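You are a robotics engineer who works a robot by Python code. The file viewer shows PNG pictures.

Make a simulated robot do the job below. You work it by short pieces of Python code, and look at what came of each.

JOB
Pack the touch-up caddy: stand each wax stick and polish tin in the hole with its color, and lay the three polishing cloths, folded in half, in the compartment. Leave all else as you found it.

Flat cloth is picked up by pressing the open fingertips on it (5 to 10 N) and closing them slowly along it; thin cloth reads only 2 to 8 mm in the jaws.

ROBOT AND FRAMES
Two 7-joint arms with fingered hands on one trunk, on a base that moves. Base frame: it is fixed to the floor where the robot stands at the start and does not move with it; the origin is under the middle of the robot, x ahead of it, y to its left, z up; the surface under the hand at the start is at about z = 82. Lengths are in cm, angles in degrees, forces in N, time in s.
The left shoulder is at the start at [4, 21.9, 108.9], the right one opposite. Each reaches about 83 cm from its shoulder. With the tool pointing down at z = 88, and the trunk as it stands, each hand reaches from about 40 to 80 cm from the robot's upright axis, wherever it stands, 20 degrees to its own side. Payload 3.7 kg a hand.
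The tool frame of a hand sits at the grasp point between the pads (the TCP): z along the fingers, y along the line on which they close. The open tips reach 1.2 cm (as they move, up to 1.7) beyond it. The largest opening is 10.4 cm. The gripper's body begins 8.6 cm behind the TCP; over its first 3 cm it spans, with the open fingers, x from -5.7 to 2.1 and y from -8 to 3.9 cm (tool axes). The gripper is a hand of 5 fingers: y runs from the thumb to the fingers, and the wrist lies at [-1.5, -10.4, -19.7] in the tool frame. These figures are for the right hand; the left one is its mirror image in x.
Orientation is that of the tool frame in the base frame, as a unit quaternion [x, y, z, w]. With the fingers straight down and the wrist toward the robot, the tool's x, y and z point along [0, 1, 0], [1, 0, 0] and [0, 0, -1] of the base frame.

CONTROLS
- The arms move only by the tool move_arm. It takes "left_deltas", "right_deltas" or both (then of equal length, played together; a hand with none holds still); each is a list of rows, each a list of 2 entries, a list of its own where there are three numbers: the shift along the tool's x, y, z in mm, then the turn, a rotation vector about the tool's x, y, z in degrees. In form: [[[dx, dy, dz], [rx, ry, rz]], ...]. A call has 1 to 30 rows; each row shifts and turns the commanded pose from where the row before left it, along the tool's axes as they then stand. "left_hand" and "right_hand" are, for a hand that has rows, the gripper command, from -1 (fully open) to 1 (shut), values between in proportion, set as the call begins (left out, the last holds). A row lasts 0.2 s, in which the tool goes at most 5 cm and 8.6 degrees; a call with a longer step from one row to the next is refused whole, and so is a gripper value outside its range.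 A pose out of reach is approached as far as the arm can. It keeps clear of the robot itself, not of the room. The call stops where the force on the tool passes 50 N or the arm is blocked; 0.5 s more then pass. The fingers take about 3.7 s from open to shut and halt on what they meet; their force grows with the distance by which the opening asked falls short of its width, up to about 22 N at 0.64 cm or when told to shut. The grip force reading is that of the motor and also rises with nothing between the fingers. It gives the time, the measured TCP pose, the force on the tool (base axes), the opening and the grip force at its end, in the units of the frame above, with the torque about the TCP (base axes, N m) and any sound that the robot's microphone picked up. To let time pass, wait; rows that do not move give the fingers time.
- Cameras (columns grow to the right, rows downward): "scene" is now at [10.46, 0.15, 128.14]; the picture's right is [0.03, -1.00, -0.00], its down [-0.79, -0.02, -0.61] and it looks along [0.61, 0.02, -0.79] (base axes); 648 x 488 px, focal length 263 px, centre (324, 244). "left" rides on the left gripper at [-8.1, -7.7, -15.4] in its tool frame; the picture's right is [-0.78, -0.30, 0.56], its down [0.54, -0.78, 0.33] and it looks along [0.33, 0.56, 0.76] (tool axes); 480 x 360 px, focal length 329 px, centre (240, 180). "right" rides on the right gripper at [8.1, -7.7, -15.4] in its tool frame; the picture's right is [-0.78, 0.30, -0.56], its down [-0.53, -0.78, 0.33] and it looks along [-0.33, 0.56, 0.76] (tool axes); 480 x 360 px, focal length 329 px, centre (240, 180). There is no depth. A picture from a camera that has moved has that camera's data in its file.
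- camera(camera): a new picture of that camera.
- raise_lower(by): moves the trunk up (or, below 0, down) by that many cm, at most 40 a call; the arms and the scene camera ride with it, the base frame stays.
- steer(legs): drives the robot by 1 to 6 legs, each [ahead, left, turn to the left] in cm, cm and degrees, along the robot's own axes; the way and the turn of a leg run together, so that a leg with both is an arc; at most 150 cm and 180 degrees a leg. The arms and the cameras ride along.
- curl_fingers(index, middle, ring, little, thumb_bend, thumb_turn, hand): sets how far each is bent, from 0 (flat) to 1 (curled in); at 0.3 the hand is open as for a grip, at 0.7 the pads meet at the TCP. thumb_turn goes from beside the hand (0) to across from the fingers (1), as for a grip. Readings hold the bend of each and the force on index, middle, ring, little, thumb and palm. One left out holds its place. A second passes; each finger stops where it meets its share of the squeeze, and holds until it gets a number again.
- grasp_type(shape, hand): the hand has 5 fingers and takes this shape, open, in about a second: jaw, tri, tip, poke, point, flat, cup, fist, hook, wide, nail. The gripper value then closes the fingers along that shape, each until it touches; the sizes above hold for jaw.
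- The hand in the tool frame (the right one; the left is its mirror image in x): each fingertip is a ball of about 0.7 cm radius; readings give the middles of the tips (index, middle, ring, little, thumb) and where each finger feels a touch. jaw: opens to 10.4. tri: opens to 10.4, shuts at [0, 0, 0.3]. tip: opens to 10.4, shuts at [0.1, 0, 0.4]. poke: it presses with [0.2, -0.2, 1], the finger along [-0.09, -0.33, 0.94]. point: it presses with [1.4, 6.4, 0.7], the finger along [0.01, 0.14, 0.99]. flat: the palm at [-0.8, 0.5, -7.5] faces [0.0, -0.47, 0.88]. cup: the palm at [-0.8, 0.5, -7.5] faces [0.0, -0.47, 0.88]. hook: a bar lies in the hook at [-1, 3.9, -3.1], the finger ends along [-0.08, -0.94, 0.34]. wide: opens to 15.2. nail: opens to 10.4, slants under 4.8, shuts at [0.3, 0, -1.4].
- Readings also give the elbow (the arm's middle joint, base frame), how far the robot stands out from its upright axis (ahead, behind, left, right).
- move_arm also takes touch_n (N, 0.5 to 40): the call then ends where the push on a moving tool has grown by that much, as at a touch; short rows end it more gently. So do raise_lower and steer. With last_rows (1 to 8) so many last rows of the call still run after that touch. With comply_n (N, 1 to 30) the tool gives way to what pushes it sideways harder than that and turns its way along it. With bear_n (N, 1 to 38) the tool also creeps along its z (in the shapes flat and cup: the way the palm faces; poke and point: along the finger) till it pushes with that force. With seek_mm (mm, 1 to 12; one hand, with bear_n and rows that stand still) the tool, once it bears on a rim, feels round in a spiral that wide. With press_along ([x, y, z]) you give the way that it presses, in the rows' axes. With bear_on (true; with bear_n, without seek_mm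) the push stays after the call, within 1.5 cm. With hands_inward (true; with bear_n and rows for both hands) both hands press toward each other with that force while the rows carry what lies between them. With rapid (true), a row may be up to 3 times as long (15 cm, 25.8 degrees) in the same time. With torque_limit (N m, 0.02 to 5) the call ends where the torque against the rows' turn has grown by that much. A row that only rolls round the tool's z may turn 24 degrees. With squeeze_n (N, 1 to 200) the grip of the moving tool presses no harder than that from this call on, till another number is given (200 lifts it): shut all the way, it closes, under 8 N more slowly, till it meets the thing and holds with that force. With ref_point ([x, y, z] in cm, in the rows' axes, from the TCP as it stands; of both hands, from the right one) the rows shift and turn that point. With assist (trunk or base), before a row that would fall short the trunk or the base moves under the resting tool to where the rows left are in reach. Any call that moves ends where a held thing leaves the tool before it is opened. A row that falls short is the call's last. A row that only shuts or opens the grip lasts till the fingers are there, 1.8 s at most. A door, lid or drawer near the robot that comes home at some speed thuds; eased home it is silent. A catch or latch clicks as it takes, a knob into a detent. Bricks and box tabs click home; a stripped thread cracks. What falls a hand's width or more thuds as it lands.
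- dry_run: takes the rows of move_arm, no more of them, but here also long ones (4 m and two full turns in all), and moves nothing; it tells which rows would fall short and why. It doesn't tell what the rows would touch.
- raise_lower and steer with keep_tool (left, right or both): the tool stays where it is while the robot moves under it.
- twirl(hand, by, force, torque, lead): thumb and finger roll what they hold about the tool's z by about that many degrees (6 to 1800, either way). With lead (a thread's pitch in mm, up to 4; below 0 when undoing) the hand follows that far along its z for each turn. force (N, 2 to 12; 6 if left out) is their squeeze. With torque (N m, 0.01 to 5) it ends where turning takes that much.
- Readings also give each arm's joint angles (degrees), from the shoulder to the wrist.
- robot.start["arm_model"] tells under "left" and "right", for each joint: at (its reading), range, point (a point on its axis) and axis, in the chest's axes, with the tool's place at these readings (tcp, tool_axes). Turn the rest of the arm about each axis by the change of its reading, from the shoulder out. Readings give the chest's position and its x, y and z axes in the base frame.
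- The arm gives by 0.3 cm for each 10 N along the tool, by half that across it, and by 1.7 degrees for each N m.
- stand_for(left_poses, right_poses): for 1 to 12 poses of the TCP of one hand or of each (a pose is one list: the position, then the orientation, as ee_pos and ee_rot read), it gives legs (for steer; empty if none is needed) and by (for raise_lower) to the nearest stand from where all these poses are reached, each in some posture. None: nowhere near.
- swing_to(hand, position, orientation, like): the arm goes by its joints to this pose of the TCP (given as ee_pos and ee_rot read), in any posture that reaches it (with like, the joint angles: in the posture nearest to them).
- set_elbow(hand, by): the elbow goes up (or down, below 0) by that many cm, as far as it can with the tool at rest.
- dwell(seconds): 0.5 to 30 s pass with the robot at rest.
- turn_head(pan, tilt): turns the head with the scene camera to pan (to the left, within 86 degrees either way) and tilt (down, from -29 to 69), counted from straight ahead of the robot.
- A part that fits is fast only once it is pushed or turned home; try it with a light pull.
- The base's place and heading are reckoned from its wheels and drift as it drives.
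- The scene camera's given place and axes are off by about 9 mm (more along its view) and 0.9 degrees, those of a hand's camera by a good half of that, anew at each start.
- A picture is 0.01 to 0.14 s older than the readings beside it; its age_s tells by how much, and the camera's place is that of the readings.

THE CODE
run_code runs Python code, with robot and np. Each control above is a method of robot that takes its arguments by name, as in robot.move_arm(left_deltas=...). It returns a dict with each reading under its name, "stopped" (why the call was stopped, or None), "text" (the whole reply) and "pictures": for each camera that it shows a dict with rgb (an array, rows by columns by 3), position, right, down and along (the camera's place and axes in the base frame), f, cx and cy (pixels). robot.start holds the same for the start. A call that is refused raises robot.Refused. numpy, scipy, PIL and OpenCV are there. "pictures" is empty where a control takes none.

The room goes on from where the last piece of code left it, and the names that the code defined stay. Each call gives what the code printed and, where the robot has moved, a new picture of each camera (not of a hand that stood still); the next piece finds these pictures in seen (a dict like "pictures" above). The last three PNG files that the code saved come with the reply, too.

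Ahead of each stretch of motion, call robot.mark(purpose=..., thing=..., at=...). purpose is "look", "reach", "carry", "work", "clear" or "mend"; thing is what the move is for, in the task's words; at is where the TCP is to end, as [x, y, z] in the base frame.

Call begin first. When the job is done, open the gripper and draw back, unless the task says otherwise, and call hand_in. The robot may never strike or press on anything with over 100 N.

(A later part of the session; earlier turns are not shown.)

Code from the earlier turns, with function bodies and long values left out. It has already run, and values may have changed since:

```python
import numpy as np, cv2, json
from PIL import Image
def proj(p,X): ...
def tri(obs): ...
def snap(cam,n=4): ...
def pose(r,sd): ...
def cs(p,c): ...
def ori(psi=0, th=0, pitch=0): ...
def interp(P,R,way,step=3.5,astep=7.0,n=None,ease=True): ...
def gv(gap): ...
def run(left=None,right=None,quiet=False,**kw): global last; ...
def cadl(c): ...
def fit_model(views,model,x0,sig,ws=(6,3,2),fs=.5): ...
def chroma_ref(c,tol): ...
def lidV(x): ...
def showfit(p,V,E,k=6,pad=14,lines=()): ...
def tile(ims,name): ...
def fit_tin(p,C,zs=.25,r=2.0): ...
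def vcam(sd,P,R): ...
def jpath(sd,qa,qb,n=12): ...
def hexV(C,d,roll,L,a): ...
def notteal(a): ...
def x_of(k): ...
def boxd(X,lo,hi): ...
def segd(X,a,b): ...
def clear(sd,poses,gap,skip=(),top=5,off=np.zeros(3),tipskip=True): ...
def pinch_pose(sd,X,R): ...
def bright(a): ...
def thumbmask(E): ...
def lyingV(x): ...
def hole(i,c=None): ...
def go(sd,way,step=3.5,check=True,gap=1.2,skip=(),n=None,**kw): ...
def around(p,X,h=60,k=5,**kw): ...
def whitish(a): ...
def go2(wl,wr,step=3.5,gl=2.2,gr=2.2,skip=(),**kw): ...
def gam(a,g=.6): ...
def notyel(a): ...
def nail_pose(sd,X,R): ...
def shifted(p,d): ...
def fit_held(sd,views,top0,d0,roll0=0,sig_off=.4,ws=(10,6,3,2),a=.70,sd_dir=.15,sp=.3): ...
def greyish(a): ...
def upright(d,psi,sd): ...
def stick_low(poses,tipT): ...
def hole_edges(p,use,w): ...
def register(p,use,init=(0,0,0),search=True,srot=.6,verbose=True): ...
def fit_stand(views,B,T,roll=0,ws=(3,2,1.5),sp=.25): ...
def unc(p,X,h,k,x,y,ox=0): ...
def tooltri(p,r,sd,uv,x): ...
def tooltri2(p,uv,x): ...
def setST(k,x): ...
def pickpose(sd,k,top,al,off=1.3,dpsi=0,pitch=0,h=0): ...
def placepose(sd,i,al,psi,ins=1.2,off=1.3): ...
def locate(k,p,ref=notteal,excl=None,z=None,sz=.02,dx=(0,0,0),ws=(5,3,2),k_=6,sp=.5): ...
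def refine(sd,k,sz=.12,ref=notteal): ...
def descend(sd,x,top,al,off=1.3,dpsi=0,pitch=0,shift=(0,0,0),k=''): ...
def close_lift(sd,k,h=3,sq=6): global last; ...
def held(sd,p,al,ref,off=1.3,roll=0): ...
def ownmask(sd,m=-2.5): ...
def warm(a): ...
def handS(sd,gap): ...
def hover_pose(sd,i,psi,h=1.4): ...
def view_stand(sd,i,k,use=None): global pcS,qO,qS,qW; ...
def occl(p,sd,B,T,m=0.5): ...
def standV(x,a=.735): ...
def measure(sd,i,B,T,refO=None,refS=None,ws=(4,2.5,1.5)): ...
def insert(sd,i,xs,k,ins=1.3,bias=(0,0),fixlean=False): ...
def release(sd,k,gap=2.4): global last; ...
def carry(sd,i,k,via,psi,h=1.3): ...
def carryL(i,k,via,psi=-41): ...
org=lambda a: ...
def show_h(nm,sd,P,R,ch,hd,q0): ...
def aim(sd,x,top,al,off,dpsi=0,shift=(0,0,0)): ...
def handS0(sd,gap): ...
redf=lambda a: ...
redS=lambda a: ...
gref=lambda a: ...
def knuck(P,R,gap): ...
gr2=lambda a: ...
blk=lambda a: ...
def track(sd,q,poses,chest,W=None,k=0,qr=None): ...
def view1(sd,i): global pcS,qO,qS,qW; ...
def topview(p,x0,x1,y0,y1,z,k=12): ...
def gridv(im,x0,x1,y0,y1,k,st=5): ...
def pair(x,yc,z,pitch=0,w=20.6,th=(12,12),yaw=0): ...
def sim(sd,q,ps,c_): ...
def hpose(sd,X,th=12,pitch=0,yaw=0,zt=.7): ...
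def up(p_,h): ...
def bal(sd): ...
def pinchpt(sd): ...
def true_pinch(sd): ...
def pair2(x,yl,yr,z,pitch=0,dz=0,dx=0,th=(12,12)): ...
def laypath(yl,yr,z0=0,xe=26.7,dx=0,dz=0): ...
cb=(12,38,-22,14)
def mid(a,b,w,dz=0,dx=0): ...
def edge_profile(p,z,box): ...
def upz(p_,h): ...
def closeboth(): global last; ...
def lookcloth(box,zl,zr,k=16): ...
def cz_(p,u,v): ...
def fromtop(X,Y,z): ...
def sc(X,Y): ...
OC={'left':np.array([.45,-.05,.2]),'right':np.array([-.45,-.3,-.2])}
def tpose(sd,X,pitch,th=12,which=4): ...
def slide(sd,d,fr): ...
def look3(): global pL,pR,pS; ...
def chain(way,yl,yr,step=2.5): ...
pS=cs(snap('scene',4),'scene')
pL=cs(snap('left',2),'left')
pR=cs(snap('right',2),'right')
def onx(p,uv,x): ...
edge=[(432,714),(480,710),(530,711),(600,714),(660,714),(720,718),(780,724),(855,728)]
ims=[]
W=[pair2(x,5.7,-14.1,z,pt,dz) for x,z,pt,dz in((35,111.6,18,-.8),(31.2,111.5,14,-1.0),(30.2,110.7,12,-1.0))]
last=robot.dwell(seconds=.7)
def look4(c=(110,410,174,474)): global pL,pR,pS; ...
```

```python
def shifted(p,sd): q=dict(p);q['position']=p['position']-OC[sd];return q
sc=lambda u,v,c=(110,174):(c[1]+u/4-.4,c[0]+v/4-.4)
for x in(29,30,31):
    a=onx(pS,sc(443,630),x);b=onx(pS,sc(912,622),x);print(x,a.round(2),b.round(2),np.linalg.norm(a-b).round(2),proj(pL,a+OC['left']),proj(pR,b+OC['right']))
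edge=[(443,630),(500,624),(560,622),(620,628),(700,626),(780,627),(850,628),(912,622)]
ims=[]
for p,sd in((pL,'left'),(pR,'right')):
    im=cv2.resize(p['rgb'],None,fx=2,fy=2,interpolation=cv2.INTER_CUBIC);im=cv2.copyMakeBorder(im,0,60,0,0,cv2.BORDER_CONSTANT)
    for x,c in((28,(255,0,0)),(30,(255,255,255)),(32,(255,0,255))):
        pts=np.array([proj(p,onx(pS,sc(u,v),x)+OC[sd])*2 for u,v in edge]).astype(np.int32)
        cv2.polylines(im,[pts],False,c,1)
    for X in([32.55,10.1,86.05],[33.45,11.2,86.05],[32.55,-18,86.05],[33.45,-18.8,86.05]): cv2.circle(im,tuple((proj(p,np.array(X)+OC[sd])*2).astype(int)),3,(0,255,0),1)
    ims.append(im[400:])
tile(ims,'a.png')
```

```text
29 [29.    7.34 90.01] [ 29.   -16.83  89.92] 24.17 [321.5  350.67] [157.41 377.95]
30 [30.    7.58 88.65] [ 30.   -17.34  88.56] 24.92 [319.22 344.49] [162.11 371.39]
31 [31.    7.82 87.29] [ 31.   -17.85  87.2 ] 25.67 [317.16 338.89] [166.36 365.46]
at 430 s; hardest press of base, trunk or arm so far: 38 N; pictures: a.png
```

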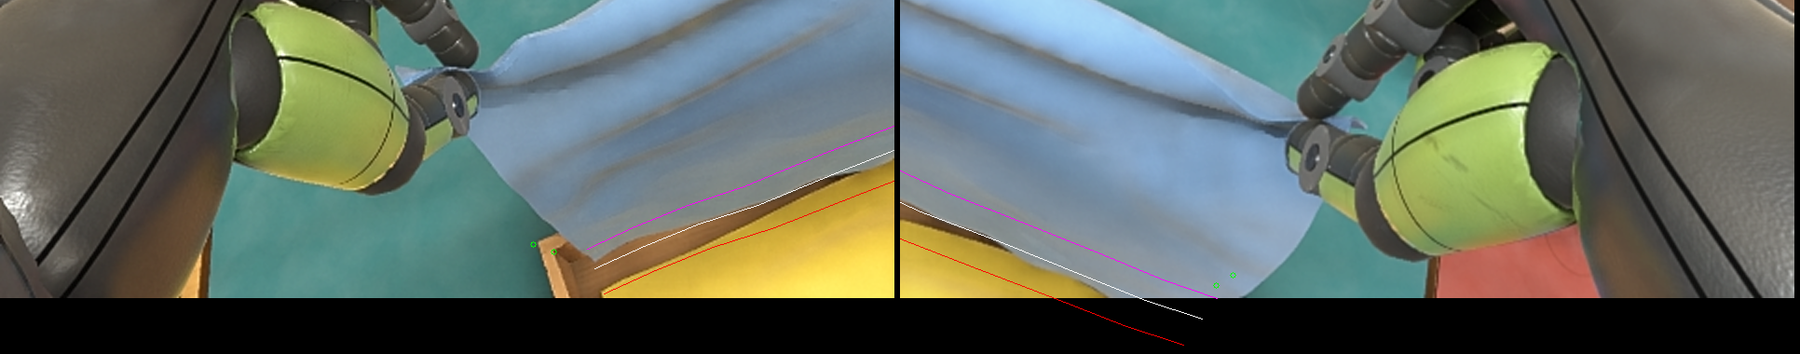

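```python
print(onx(pS,sc(430,303),30.24),onx(pS,sc(948,280),30.2))
robot.mark(purpose='work',thing='blue polishing cloth',at=[19.3,6.4,96])
W=[pair2(x,yl,yl-19.8,z,pt,-.9) for x,yl,z,pt in((29.6,6.45,109.2,11),(28.6,6.5,107.4,9),(26.4,6.5,104.8,2),(22.6,6.4,100.6,-10),(19.3,6.3,96.3,-19))]
a=interp(*pose(last,'left'),[w[0] for w in W],step=1.1);b=interp(*pose(last,'right'),[w[1] for w in W],n=len(a))
for sd,ps in(('left',a),('right',b)): sim(sd,np.array(last[sd+'_joint angles']),ps,np.array(last['chest position']))
go2([w[0] for w in W],[w[1] for w in W],step=1.1,gl=.3,gr=.3)
print(true_pinch('left'),true_pinch('right'))
look4()
```

```text
[ 30.24   5.6  109.38] [ 30.2  -14.12 110.06]
   left margin [83 57 82 13 95 14 80] elbow z 108.0 115.0 end q [  72   37  -65  131   69 -100   92] el [ 14.  39. 108.]
   right margin [71 77 67 10 86 31 89] elbow z 114.0 119.0 end q [ 86  57 -80 134  78 -83  83] el [  8. -48. 114.]
20 rows; every row is in reach hands 5.9 [('table', (8.3, 0, 0)), ('wallL', (9.78, 19, 0)), ('tinblue', (9.83, 19, 12))] [('table', (8.3, 0, 0)), ('wallR', (9.94, 19, 0)), ('tinpurple', (10.06, 19, 12))]
t 434.8 stopped None
left [19.77, 6.26, 96.17] F [0.1, 0.1, 0.4] gap 0.67 grip 8.0 ff [0.1, 0.1, 0.0, 0.0, 0.0, 0.0] q [72.0, 37.3, -64.7, 131.8, 69.3, -99.9, 92.1] el [14.61, 39.41, 107.72]
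   tips [[-0.23, 0.63, 0.28], [0.78, -0.23, -5.89], [2.51, -0.45, -6.48], [3.66, -0.51, -7.06], [0.35, -0.55, 0.09]] bend [0.7, 1.0, 1.0, 1.0, 0.68, 1.0]
right [19.84, -13.98, 96.52] F [0.4, 0.5, -0.5] gap 0.0 grip 8.4 ff [0.0, 0.0, 0.0, 0.0, 0.0, 0.0] q [86.4, 56.3, -79.0, 134.4, 78.1, -83.6, 83.2] el [7.81, -47.39, 114.21]
   tips [[0.28, -0.1, 0.31], [-0.95, -0.19, -5.79], [-2.47, -0.38, -6.46], [-3.71, -0.64, -7.03], [-0.1, -1.47, 0.27]] bend [0.71, 1.0, 1.0, 1.0, 0.65, 1.0]
[19.3   6.33 95.77] [ 19.33 -13.47  96.78]
at 435 s; hardest press of base, trunk or arm so far: 38 N; pictures: scene, right, left, a.png
```

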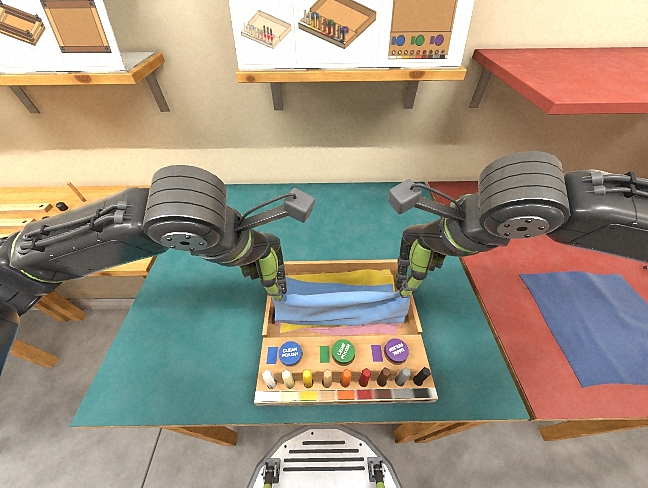

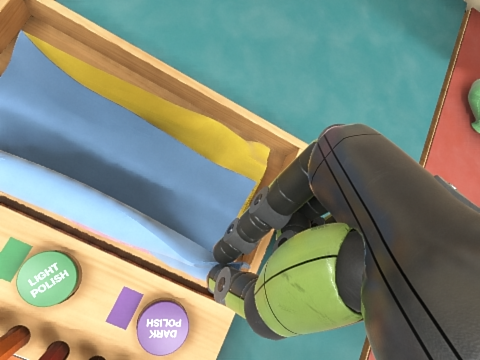

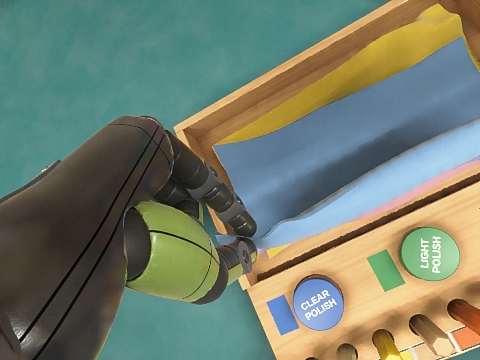

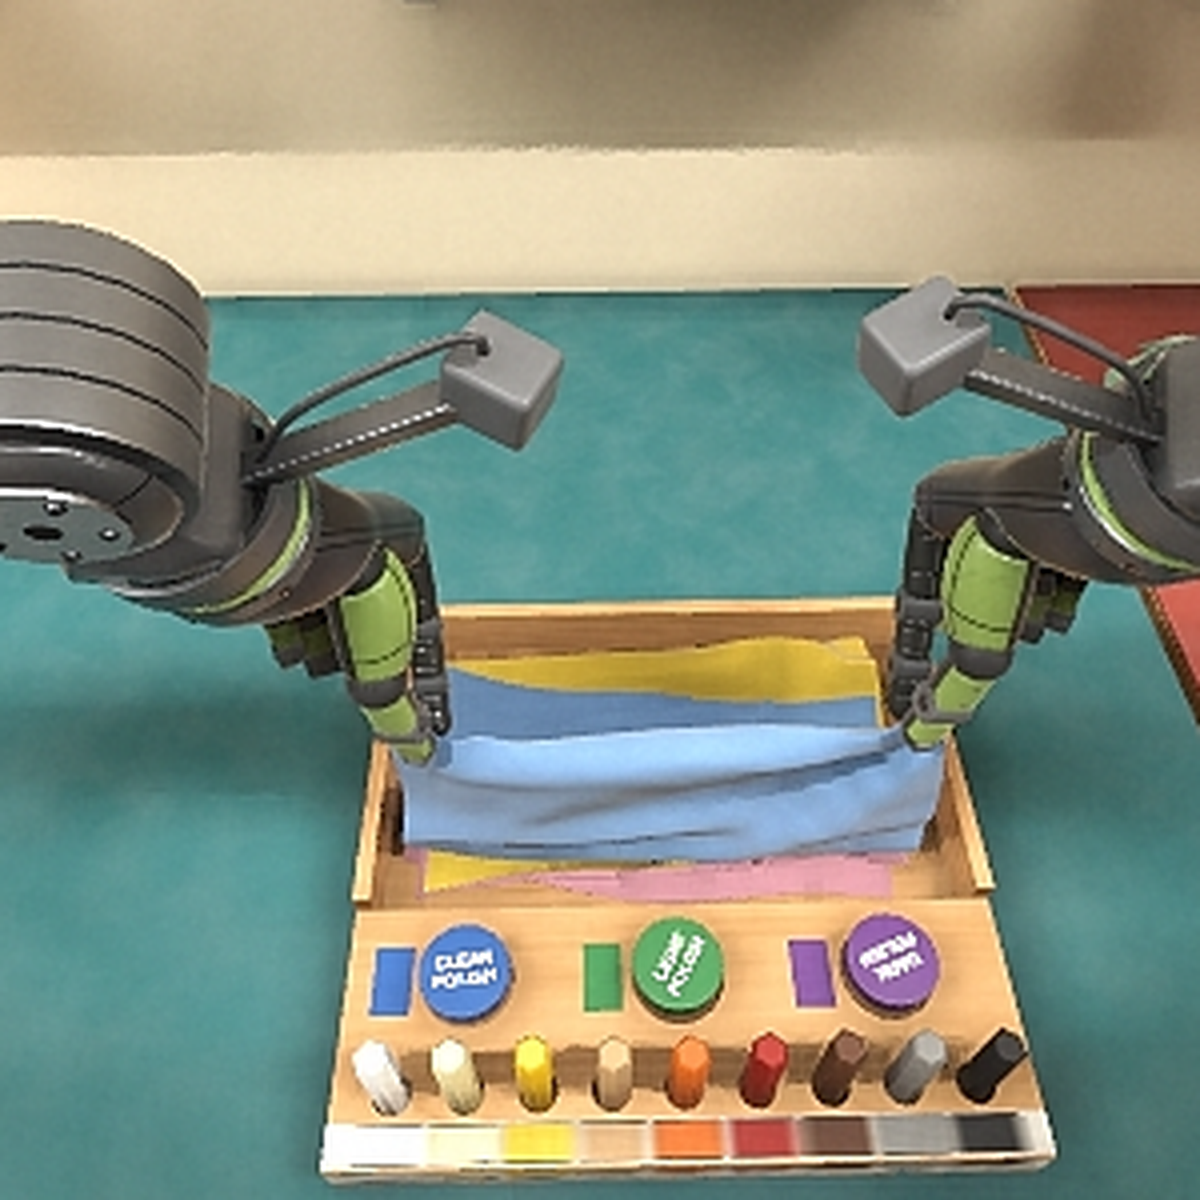

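```python
L_,R_=shifted(pL,'left'),shifted(pR,'right')
print(tri([(L_,213,146),(R_,21,31)]));print(tri([(L_,464,37),(R_,256,182),(pS,*sc(873,697))]))
print('yellow corners',tri([(R_,270,148),(pS,*sc(863,637))]))
tile([gridv(topview(p,*cb,85.0,22),*cb,22) for p in(L_,R_)],'a.png')
```

```text
(array([29.74,  8.08, 85.4 ]), [array([-0.4, -0.5]), array([-0.2,  0.8])])
(array([ 27.84, -15.82,  84.49]), [array([-0.4, -2.1]), array([-2.4, -0.4]), array([0.9, 0.4])])
yellow corners (array([ 31.6 , -15.75,  84.98]), [array([-0.7, -0.6]), array([0.4, 0.1])])
at 435 s; hardest press of base, trunk or arm so far: 38 N; pictures: a.png
```

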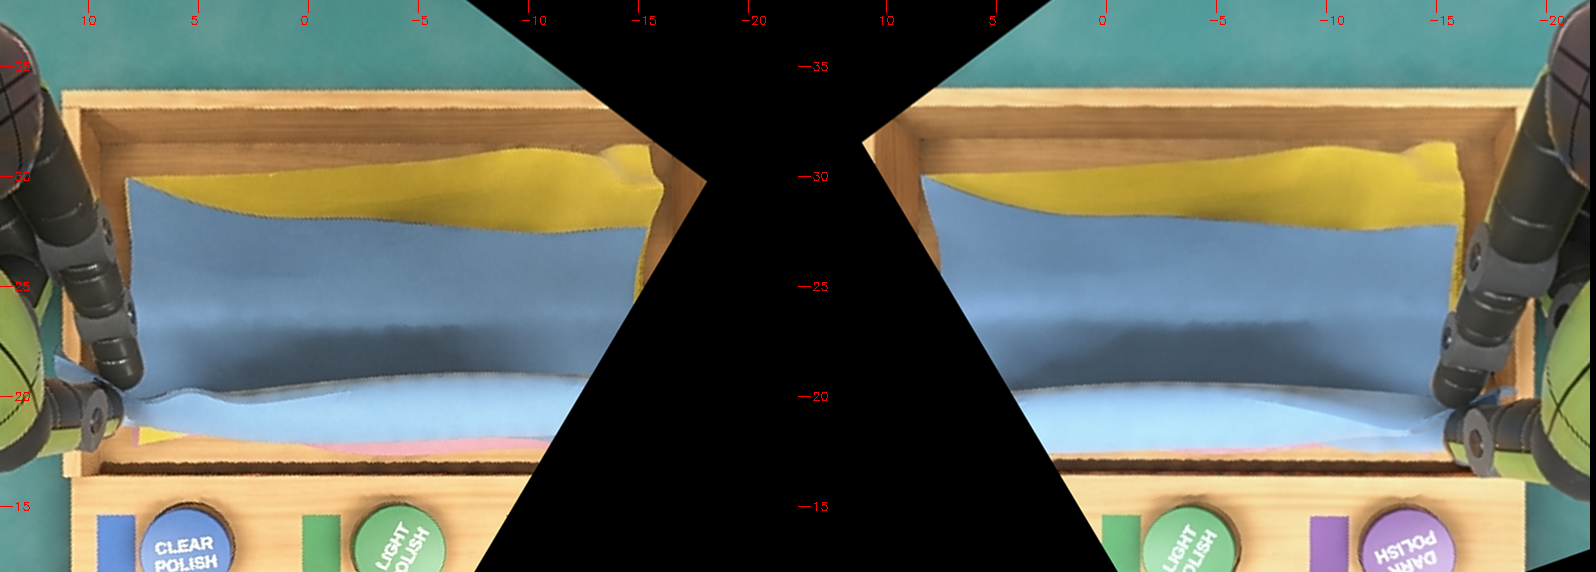

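```python
robot.mark(purpose='work',thing='blue polishing cloth',at=[27.2,6.1,87.3])
W=[pair2(x,yl,yl-19.8,z,pt,dz,dx) for x,yl,z,pt,dz,dx in((19.6,6.25,94.6,-20,-.6,0),(22,6.2,91.8,-21,-.2,.2),(24.8,6.1,89.0,-22,.3,.5),(26.8,6.1,87.2,-22,.6,.7))]
print(clear('left',[W[-1][0]],4,(),3),clear('right',[W[-1][1]],4,(),3))
go2([w[0] for w in W],[w[1] for w in W],step=1.0,gl=.3,gr=.3)
print(true_pinch('left'),true_pinch('right'))
look4((200,400,240,440));L_,R_=shifted(pL,'left'),shifted(pR,'right')
tile([gridv(topview(p,*cb,85.0,22),*cb,22) for p in(L_,R_)],'b.png')
```

```text
[('wallF', (1.65, 0, 2)), ('wallL', (3.49, 0, 37)), ('table', (4.26, 0, 1))] [('wallF', (1.41, 0, 4)), ('wallR', (2.11, 0, 37)), ('table', (2.95, 0, 1))]
14 rows; every row is in reach hands 5.9 [('wallF', (2.48, 13, 4)), ('wallL', (3.49, 13, 37)), ('table', (4.71, 13, 1))] [('wallF', (1.84, 13, 6)), ('wallR', (2.11, 13, 37)), ('table', (3.41, 13, 1))]
t 438.2 stopped None
left [27.65, 6.09, 87.86] F [0.2, 0.5, 0.2] gap 0.67 grip 7.9 ff [0.0, 0.1, 0.1, 0.0, 0.1, 0.0] q [64.6, 35.2, -69.8, 111.9, 60.9, -87.6, 76.7] el [13.89, 38.4, 104.09]
   tips [[-0.23, 0.63, 0.28], [0.78, -0.23, -5.89], [2.51, -0.45, -6.48], [3.66, -0.51, -7.06], [0.35, -0.55, 0.09]] bend [0.7, 1.0, 1.0, 1.0, 0.68, 1.0]
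right [26.94, -14.23, 86.54] F [0.4, 0.5, -0.6] gap 0.0 grip 7.5 ff [0.1, 0.0, 0.0, 0.0, 0.0, 0.0] q [75.9, 50.5, -86.1, 115.3, 68.7, -71.9, 72.2] el [9.7, -45.4, 109.92]
   tips [[0.28, -0.1, 0.31], [-0.95, -0.19, -5.79], [-2.47, -0.38, -6.46], [-3.71, -0.64, -7.03], [-0.1, -1.47, 0.27]] bend [0.71, 1.0, 1.0, 1.0, 0.65, 1.0]
[27.16  6.16 87.47] [ 26.44 -13.72  86.85]
at 438 s; hardest press of base, trunk or arm so far: 38 N; pictures: scene, right, left, a.png, b.png
```

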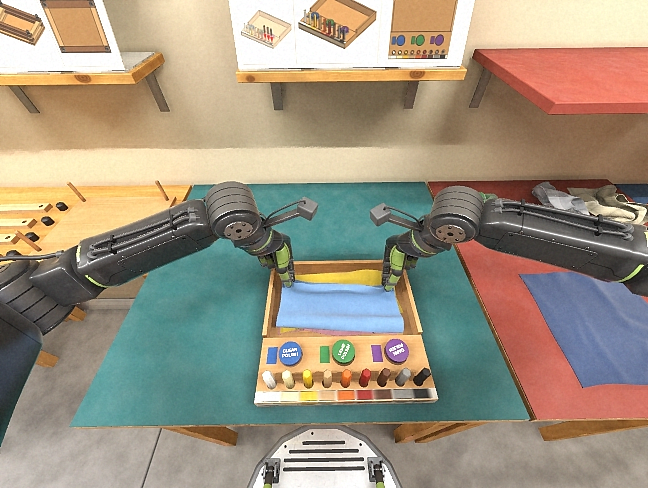

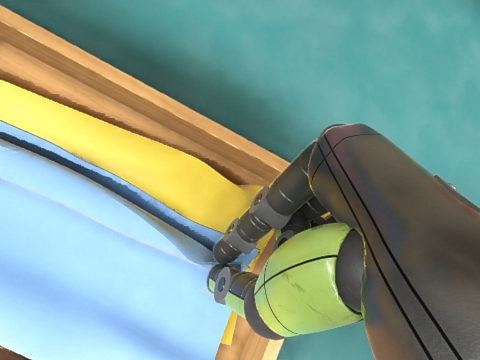

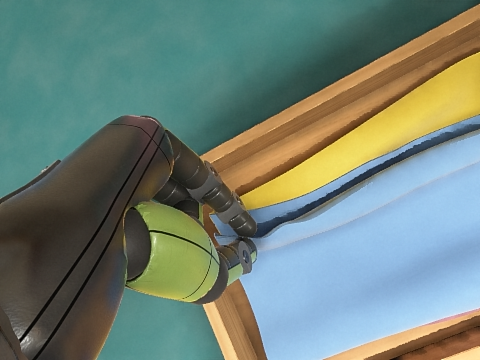

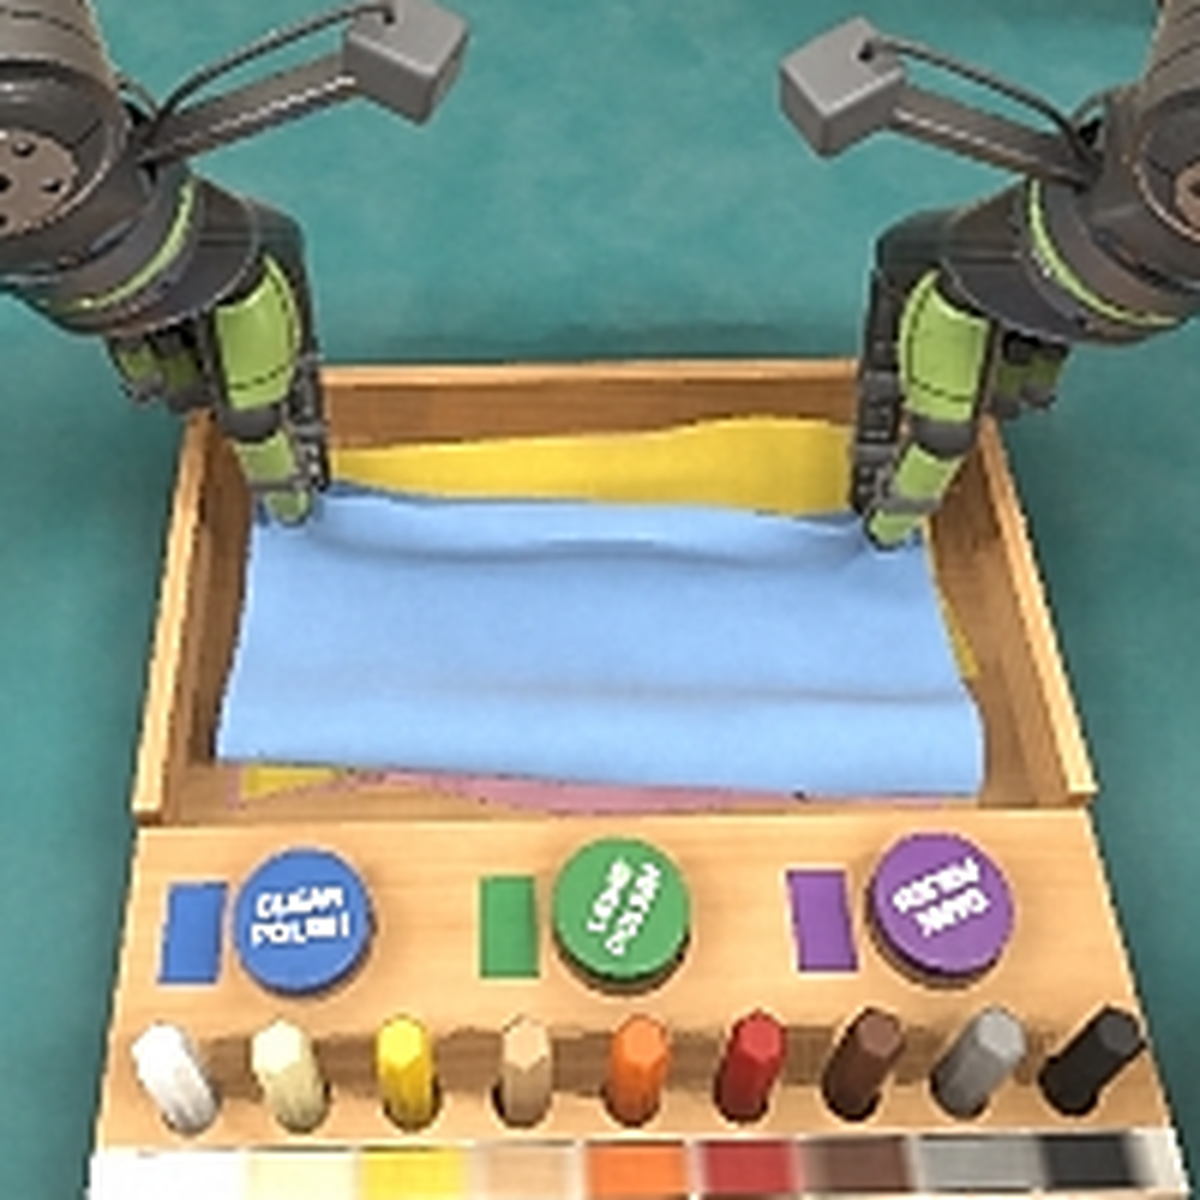

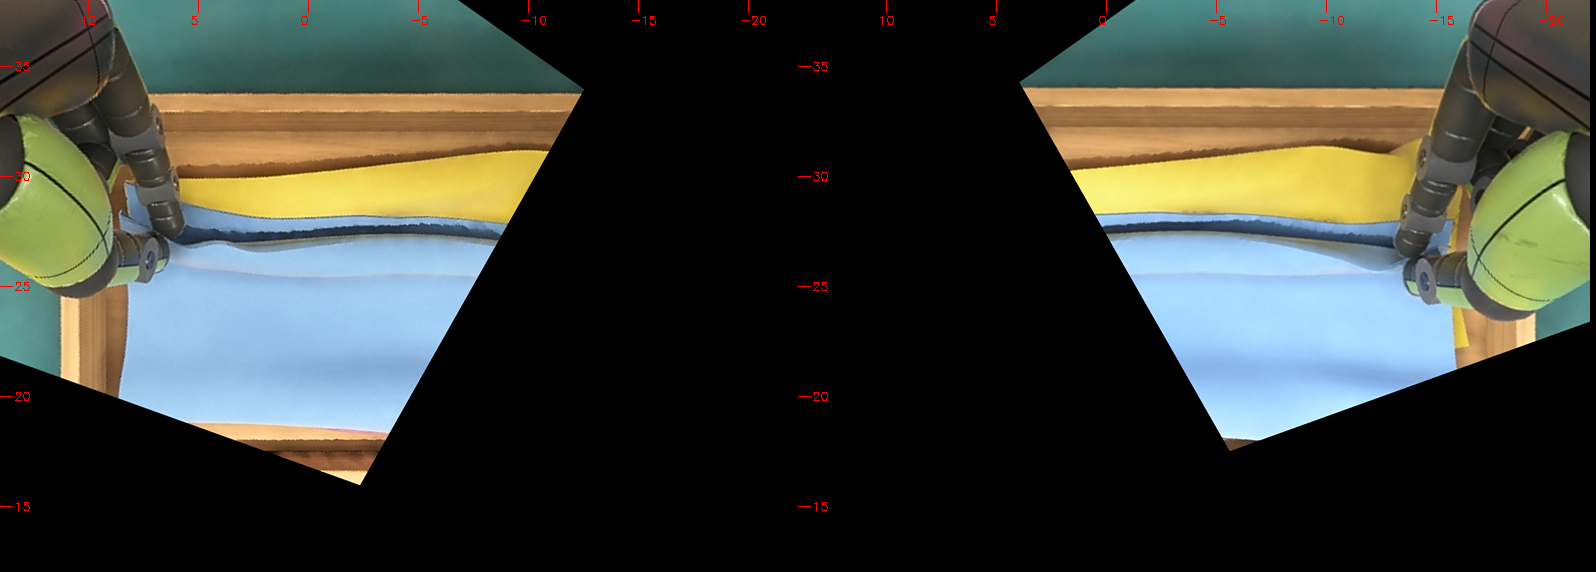

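```python
robot.mark(purpose='clear',thing='blue polishing cloth',at=[29.5,6.5,93])
D=[(0,0),(0,0),(0,.05),(.05,.1),(.1,.2),(.2,.35),(.35,.55),(.55,.85),(.8,1.3),(1.1,2.0),(1.4,3.0),(1.6,4.2),(1.75,5.3),(1.8,6.0)]
a=pose(last,'left');b=pose(last,'right')
pl=[(a[0]+[dx,0,dz],a[1]) for dx,dz in D];pr=[(b[0]+[dx,0,dz],b[1]) for dx,dz in D]
print(clear('left',pl,4.2,(),2),clear('right',pr,4.2,(),2))
run(pl,pr,left_hand=gv(4.2),right_hand=gv(4.2))
look4((200,400,240,440));L_,R_=shifted(pL,'left'),shifted(pR,'right')
tile([gridv(topview(p,*cb,85.0,22),*cb,22) for p in(L_,R_)],'b.png')
```

```text
[('wallF', (1.56, 0, 2)), ('wallL', (3.44, 1, 37))] [('wallF', (1.35, 0, 4)), ('wallR', (2.05, 1, 37))]
t 442.4 stopped None
left [29.44, 6.08, 93.89] F [0.0, 0.6, 0.2] gap 4.23 grip 0.1 ff [0.0, 0.0, 0.1, 0.1, 0.0, 0.1] q [72.0, 33.5, -66.5, 108.8, 68.1, -92.6, 75.1] el [15.61, 37.58, 107.31]
   tips [[0.01, 2.86, 0.36], [0.9, -0.48, -4.7], [2.46, -0.72, -5.48], [3.6, -0.84, -6.21], [0.02, -2.9, 0.37]] bend [0.53, 0.93, 0.95, 0.96, 0.54, 1.0]
right [28.76, -14.29, 92.58] F [0.4, 0.3, -0.6] gap 4.23 grip 0.1 ff [0.1, 0.1, 0.0, 0.1, 0.0, 0.1] q [83.3, 49.3, -83.1, 112.7, 77.2, -77.4, 69.4] el [10.69, -44.91, 112.69]
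   tips [[-0.06, 2.8, 0.39], [-1.01, -0.31, -4.75], [-2.38, -0.69, -5.58], [-3.66, -0.89, -6.18], [-0.05, -2.87, 0.21]] bend [0.53, 0.93, 0.95, 0.96, 0.54, 1.0]
at 442 s; hardest press of base, trunk or arm so far: 38 N; pictures: scene, right, left, a.png, b.png
```

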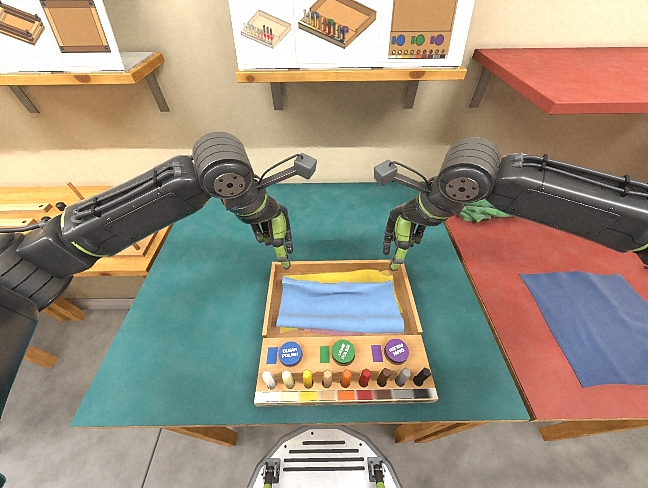

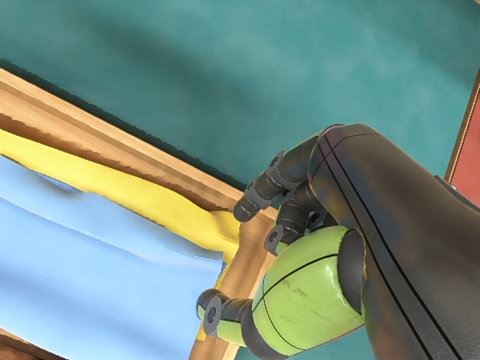

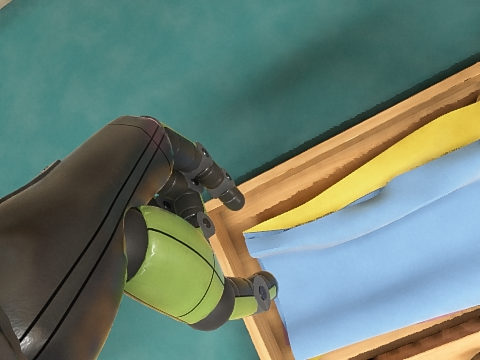

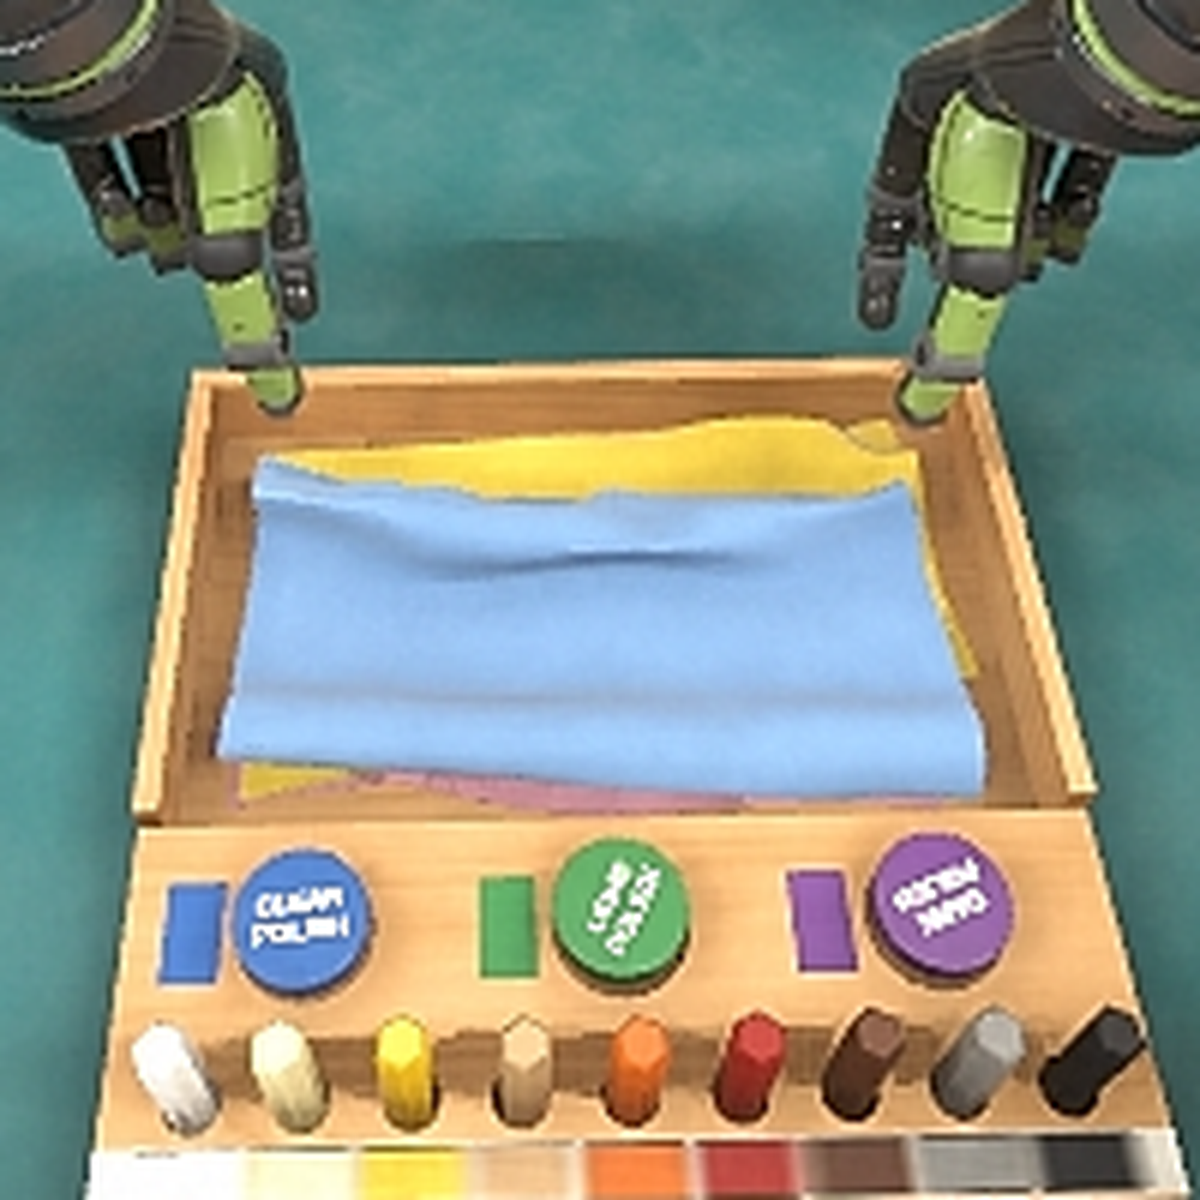

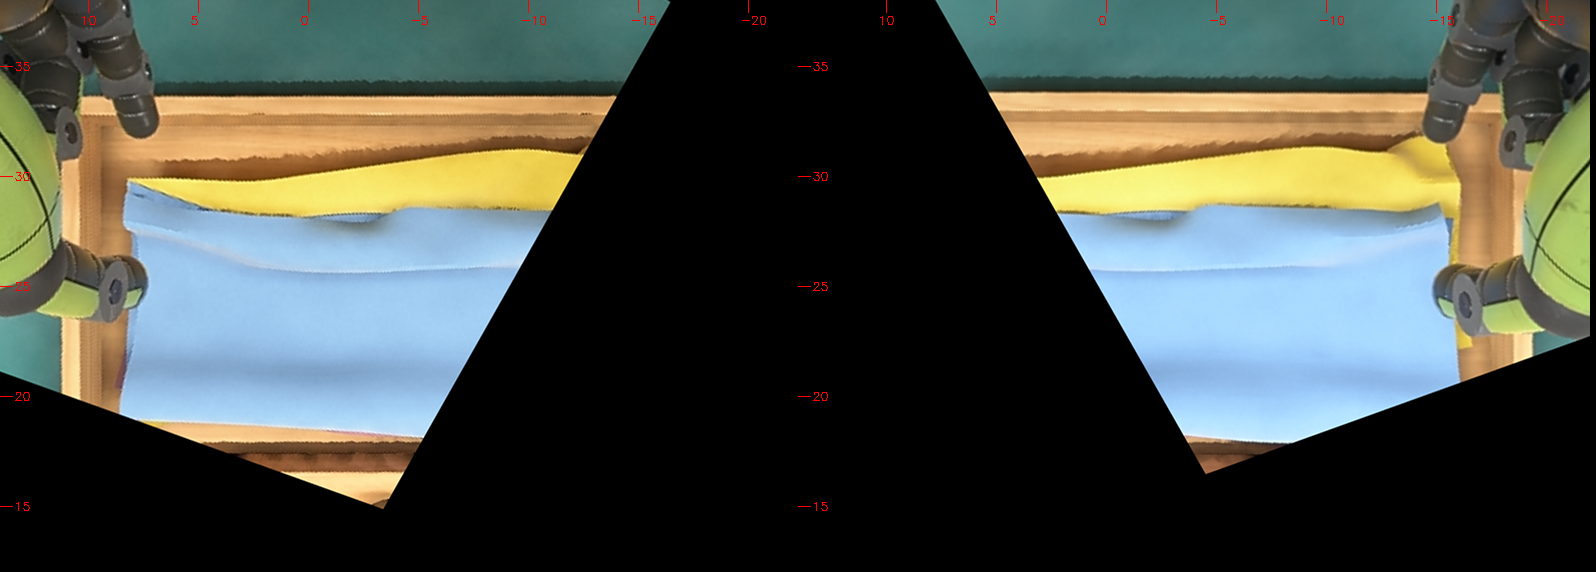

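```python
pL=cs(snap('left',5),'left');pR=cs(snap('right',5),'right');pS=cs(snap('scene',8),'scene')
def enh(im):
    im=im.astype(float);return np.clip((im-110)*1.7+90,0,255).astype(np.uint8)
Image.fromarray(cv2.resize(enh(pL['rgb'][110:360,220:480]),None,fx=4.5,fy=4.5,interpolation=cv2.INTER_CUBIC)).save('a.png')
Image.fromarray(cv2.resize(enh(pR['rgb'][110:360,0:260]),None,fx=4.5,fy=4.5,interpolation=cv2.INTER_CUBIC)).save('b.png')
Image.fromarray(cv2.resize(enh(pS['rgb'][255:345,262:426]),None,fx=8,fy=8,interpolation=cv2.INTER_CUBIC)).save('c.png')
```

```text
at 442 s; hardest press of base, trunk or arm so far: 38 N; pictures: a.png, b.png, c.png
```

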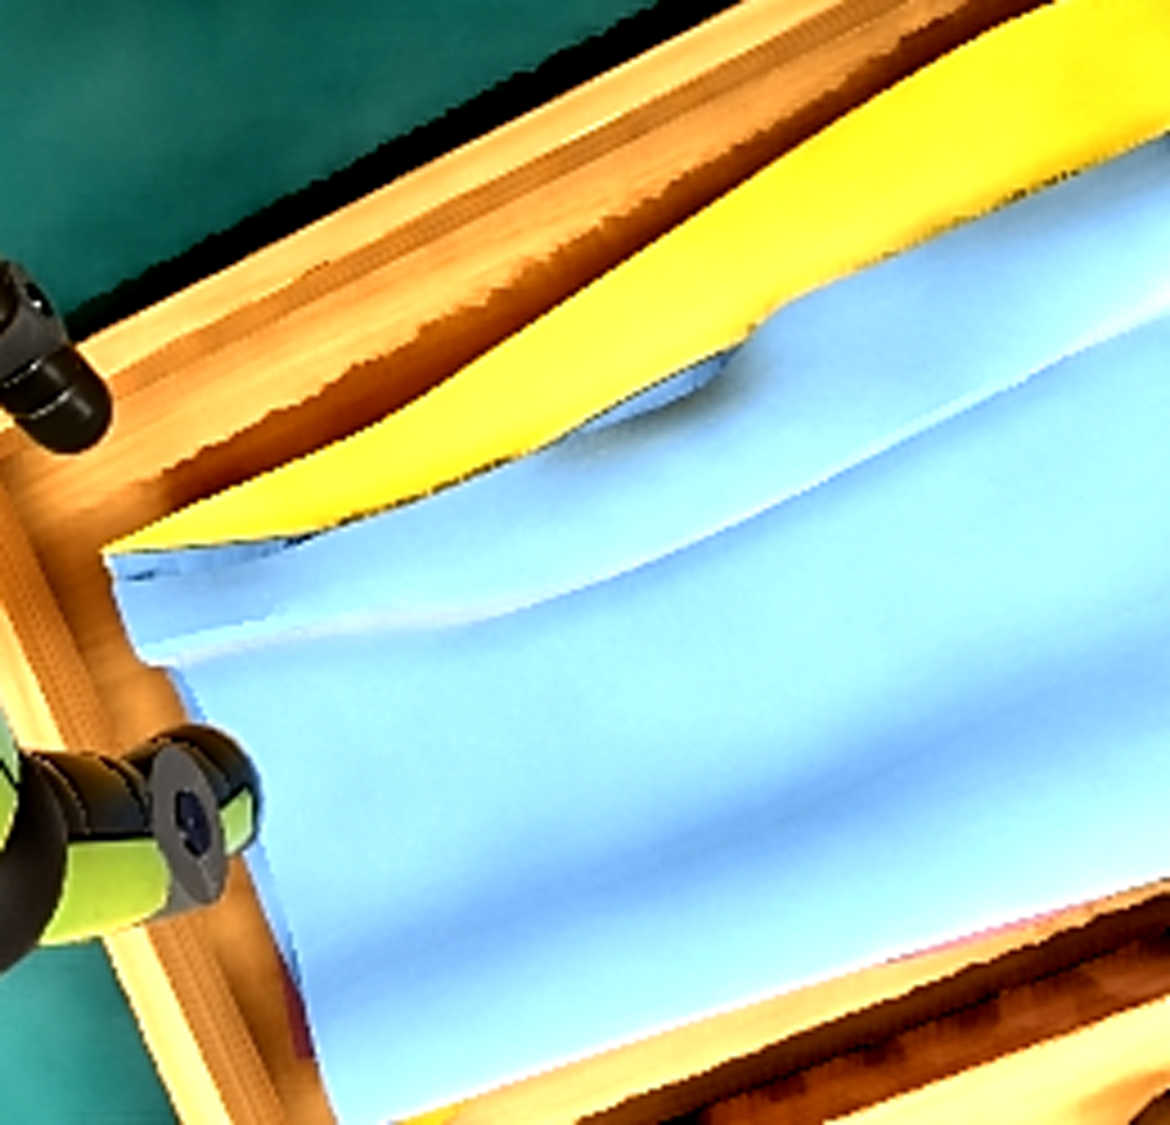

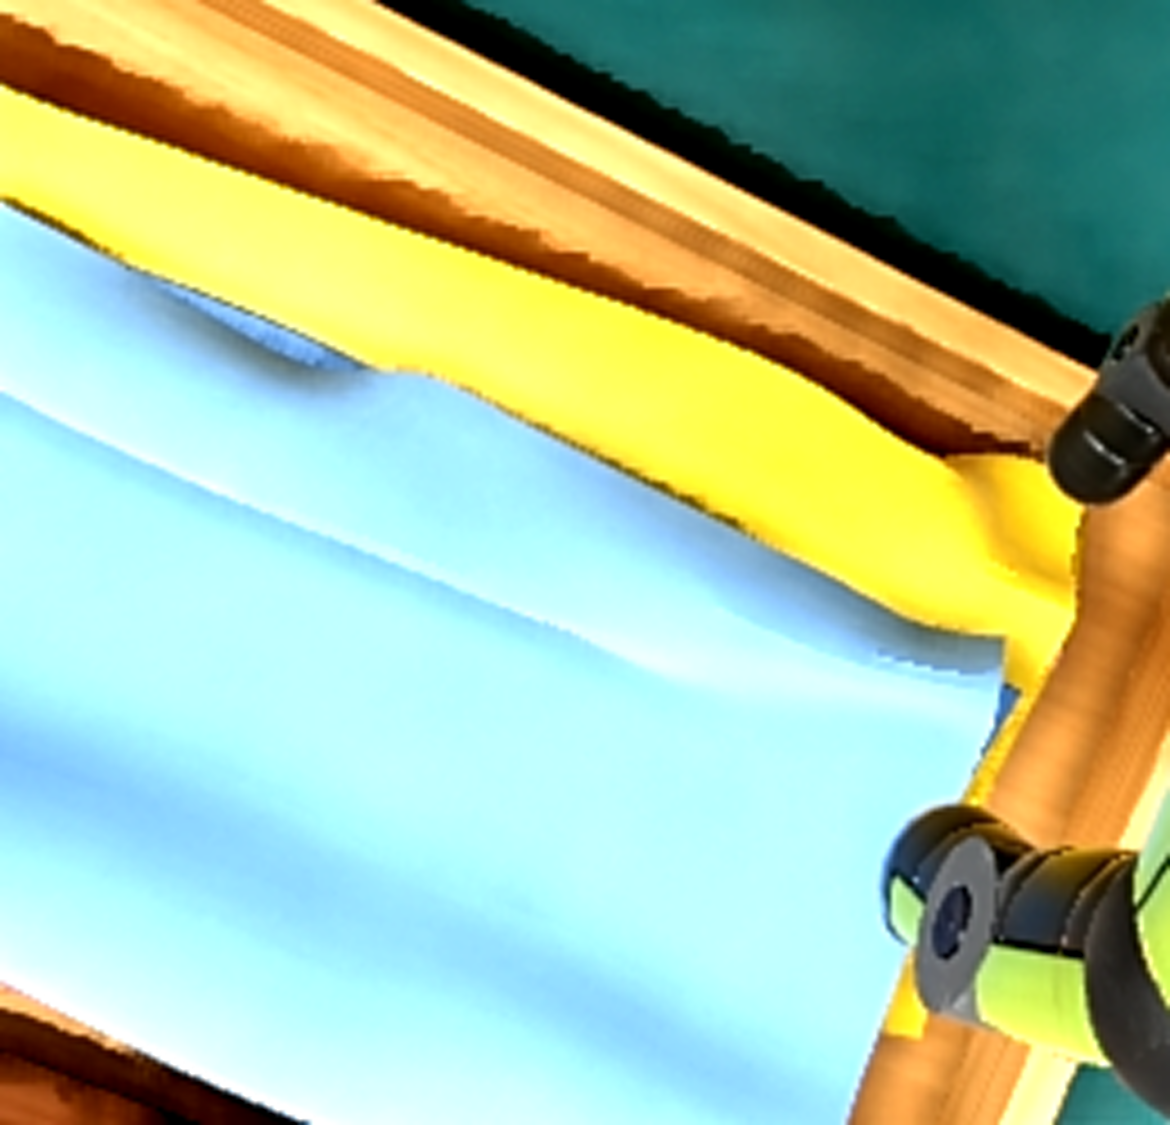

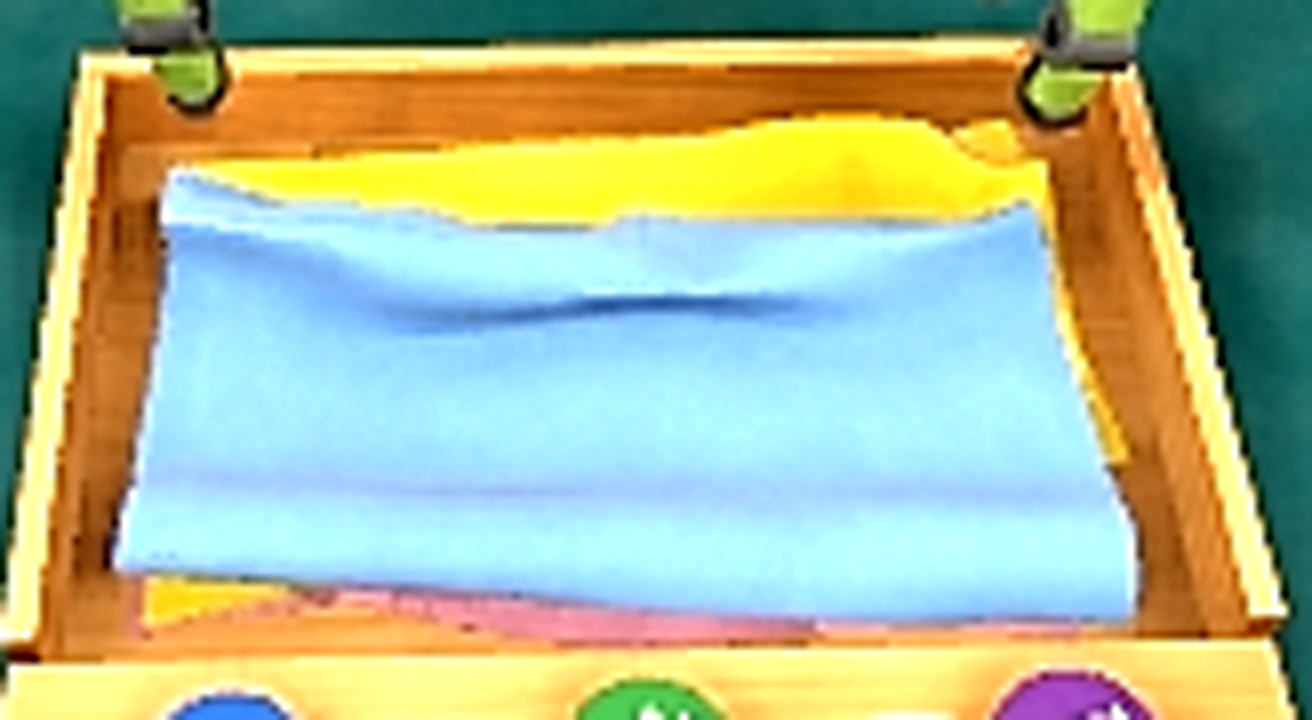

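```python
print(robot.start['left_ee_pos'],robot.start['right_ee_pos'])
robot.mark(purpose='clear',thing='touch-up caddy',at=[27,19,103])
a=pose(last,'left');b=pose(last,'right')
wl=[(np.array([29,9.5,98.5]),ori(0,-10,-14)),(np.array([27,19,103.]),ori(0,-6,0))]
wr=[(np.array([28.5,-16.5,98]),ori(0,10,-14)),(np.array([27,-23,103.]),ori(0,6,0))]
A=interp(*a,wl,step=1.6);B=interp(*b,wr,n=len(A))
for sd,ps in(('left',A),('right',B)): sim(sd,np.array(last[sd+'_joint angles']),ps,np.array(last['chest position']))
go2(wl,wr,step=1.6,gl=10,gr=10,left_hand=-1,right_hand=-1)
pS=cs(snap('scene',8),'scene')
Image.fromarray(cv2.resize(pS['rgb'][245:420,240:455],None,fx=6,fy=6,interpolation=cv2.INTER_CUBIC)).save('a.png')
Image.fromarray(pS['rgb']).resize((1296,976),Image.LANCZOS).save('b.png')
Image.fromarray(robot.start['pictures']['scene']['rgb']).resize((1296,976),Image.LANCZOS).save('c.png')
```

```text
[53.17, 14.76, 98.0] [41.31, -22.4, 100.17]
   left margin [92 57 81 12 96 19 97] elbow z 108.0 112.0 end q [ 77  59 -58 132  66 -92  68] el [  7.  48. 112.]
   right margin [ 77  73  64  13  87  34 102] elbow z 113.0 116.0 end q [ 93  70 -77 131  71 -79  64] el [  2. -51. 116.]
12 rows; every row is in reach hands 6.7 [('wallF', (5.76, 0, 0)), ('wallL', (6.83, 0, 0)), ('table', (8.3, 0, 0))] [('wallF', (4.33, 0, 0)), ('wallR', (5.45, 0, 0)), ('table', (8.3, 0, 0))]
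t 445.2 stopped None
left [27.03, 19.07, 102.98] F [0.4, 0.5, 0.5] gap 9.6 grip 0.0 ff [0.0, 0.1, 0.0, 0.0, 0.0, 0.0] q [75.8, 59.3, -55.9, 132.3, 66.2, -92.6, 68.1] el [6.69, 48.11, 111.79]
   tips [[-0.07, 5.58, 0.27], [0.9, -0.48, -4.7], [2.46, -0.72, -5.48], [3.6, -0.84, -6.21], [0.02, -5.92, 0.15]] bend [0.32, 0.93, 0.95, 0.96, 0.34, 0.98]
right [26.91, -22.82, 103.06] F [0.6, -0.1, -0.4] gap 9.72 grip 0.0 ff [0.0, 0.1, 0.0, 0.0, 0.0, 0.0] q [91.9, 68.6, -74.6, 131.0, 71.5, -80.7, 64.4] el [1.9, -50.88, 116.0]
   tips [[0.06, 5.87, 0.23], [-1.01, -0.31, -4.75], [-2.38, -0.69, -5.58], [-3.66, -0.89, -6.18], [-0.05, -5.88, 0.17]] bend [0.3, 0.93, 0.95, 0.96, 0.35, 0.97]
at 449 s; hardest press of base, trunk or arm so far: 38 N; pictures: scene, right, left, a.png, b.png, c.png
```

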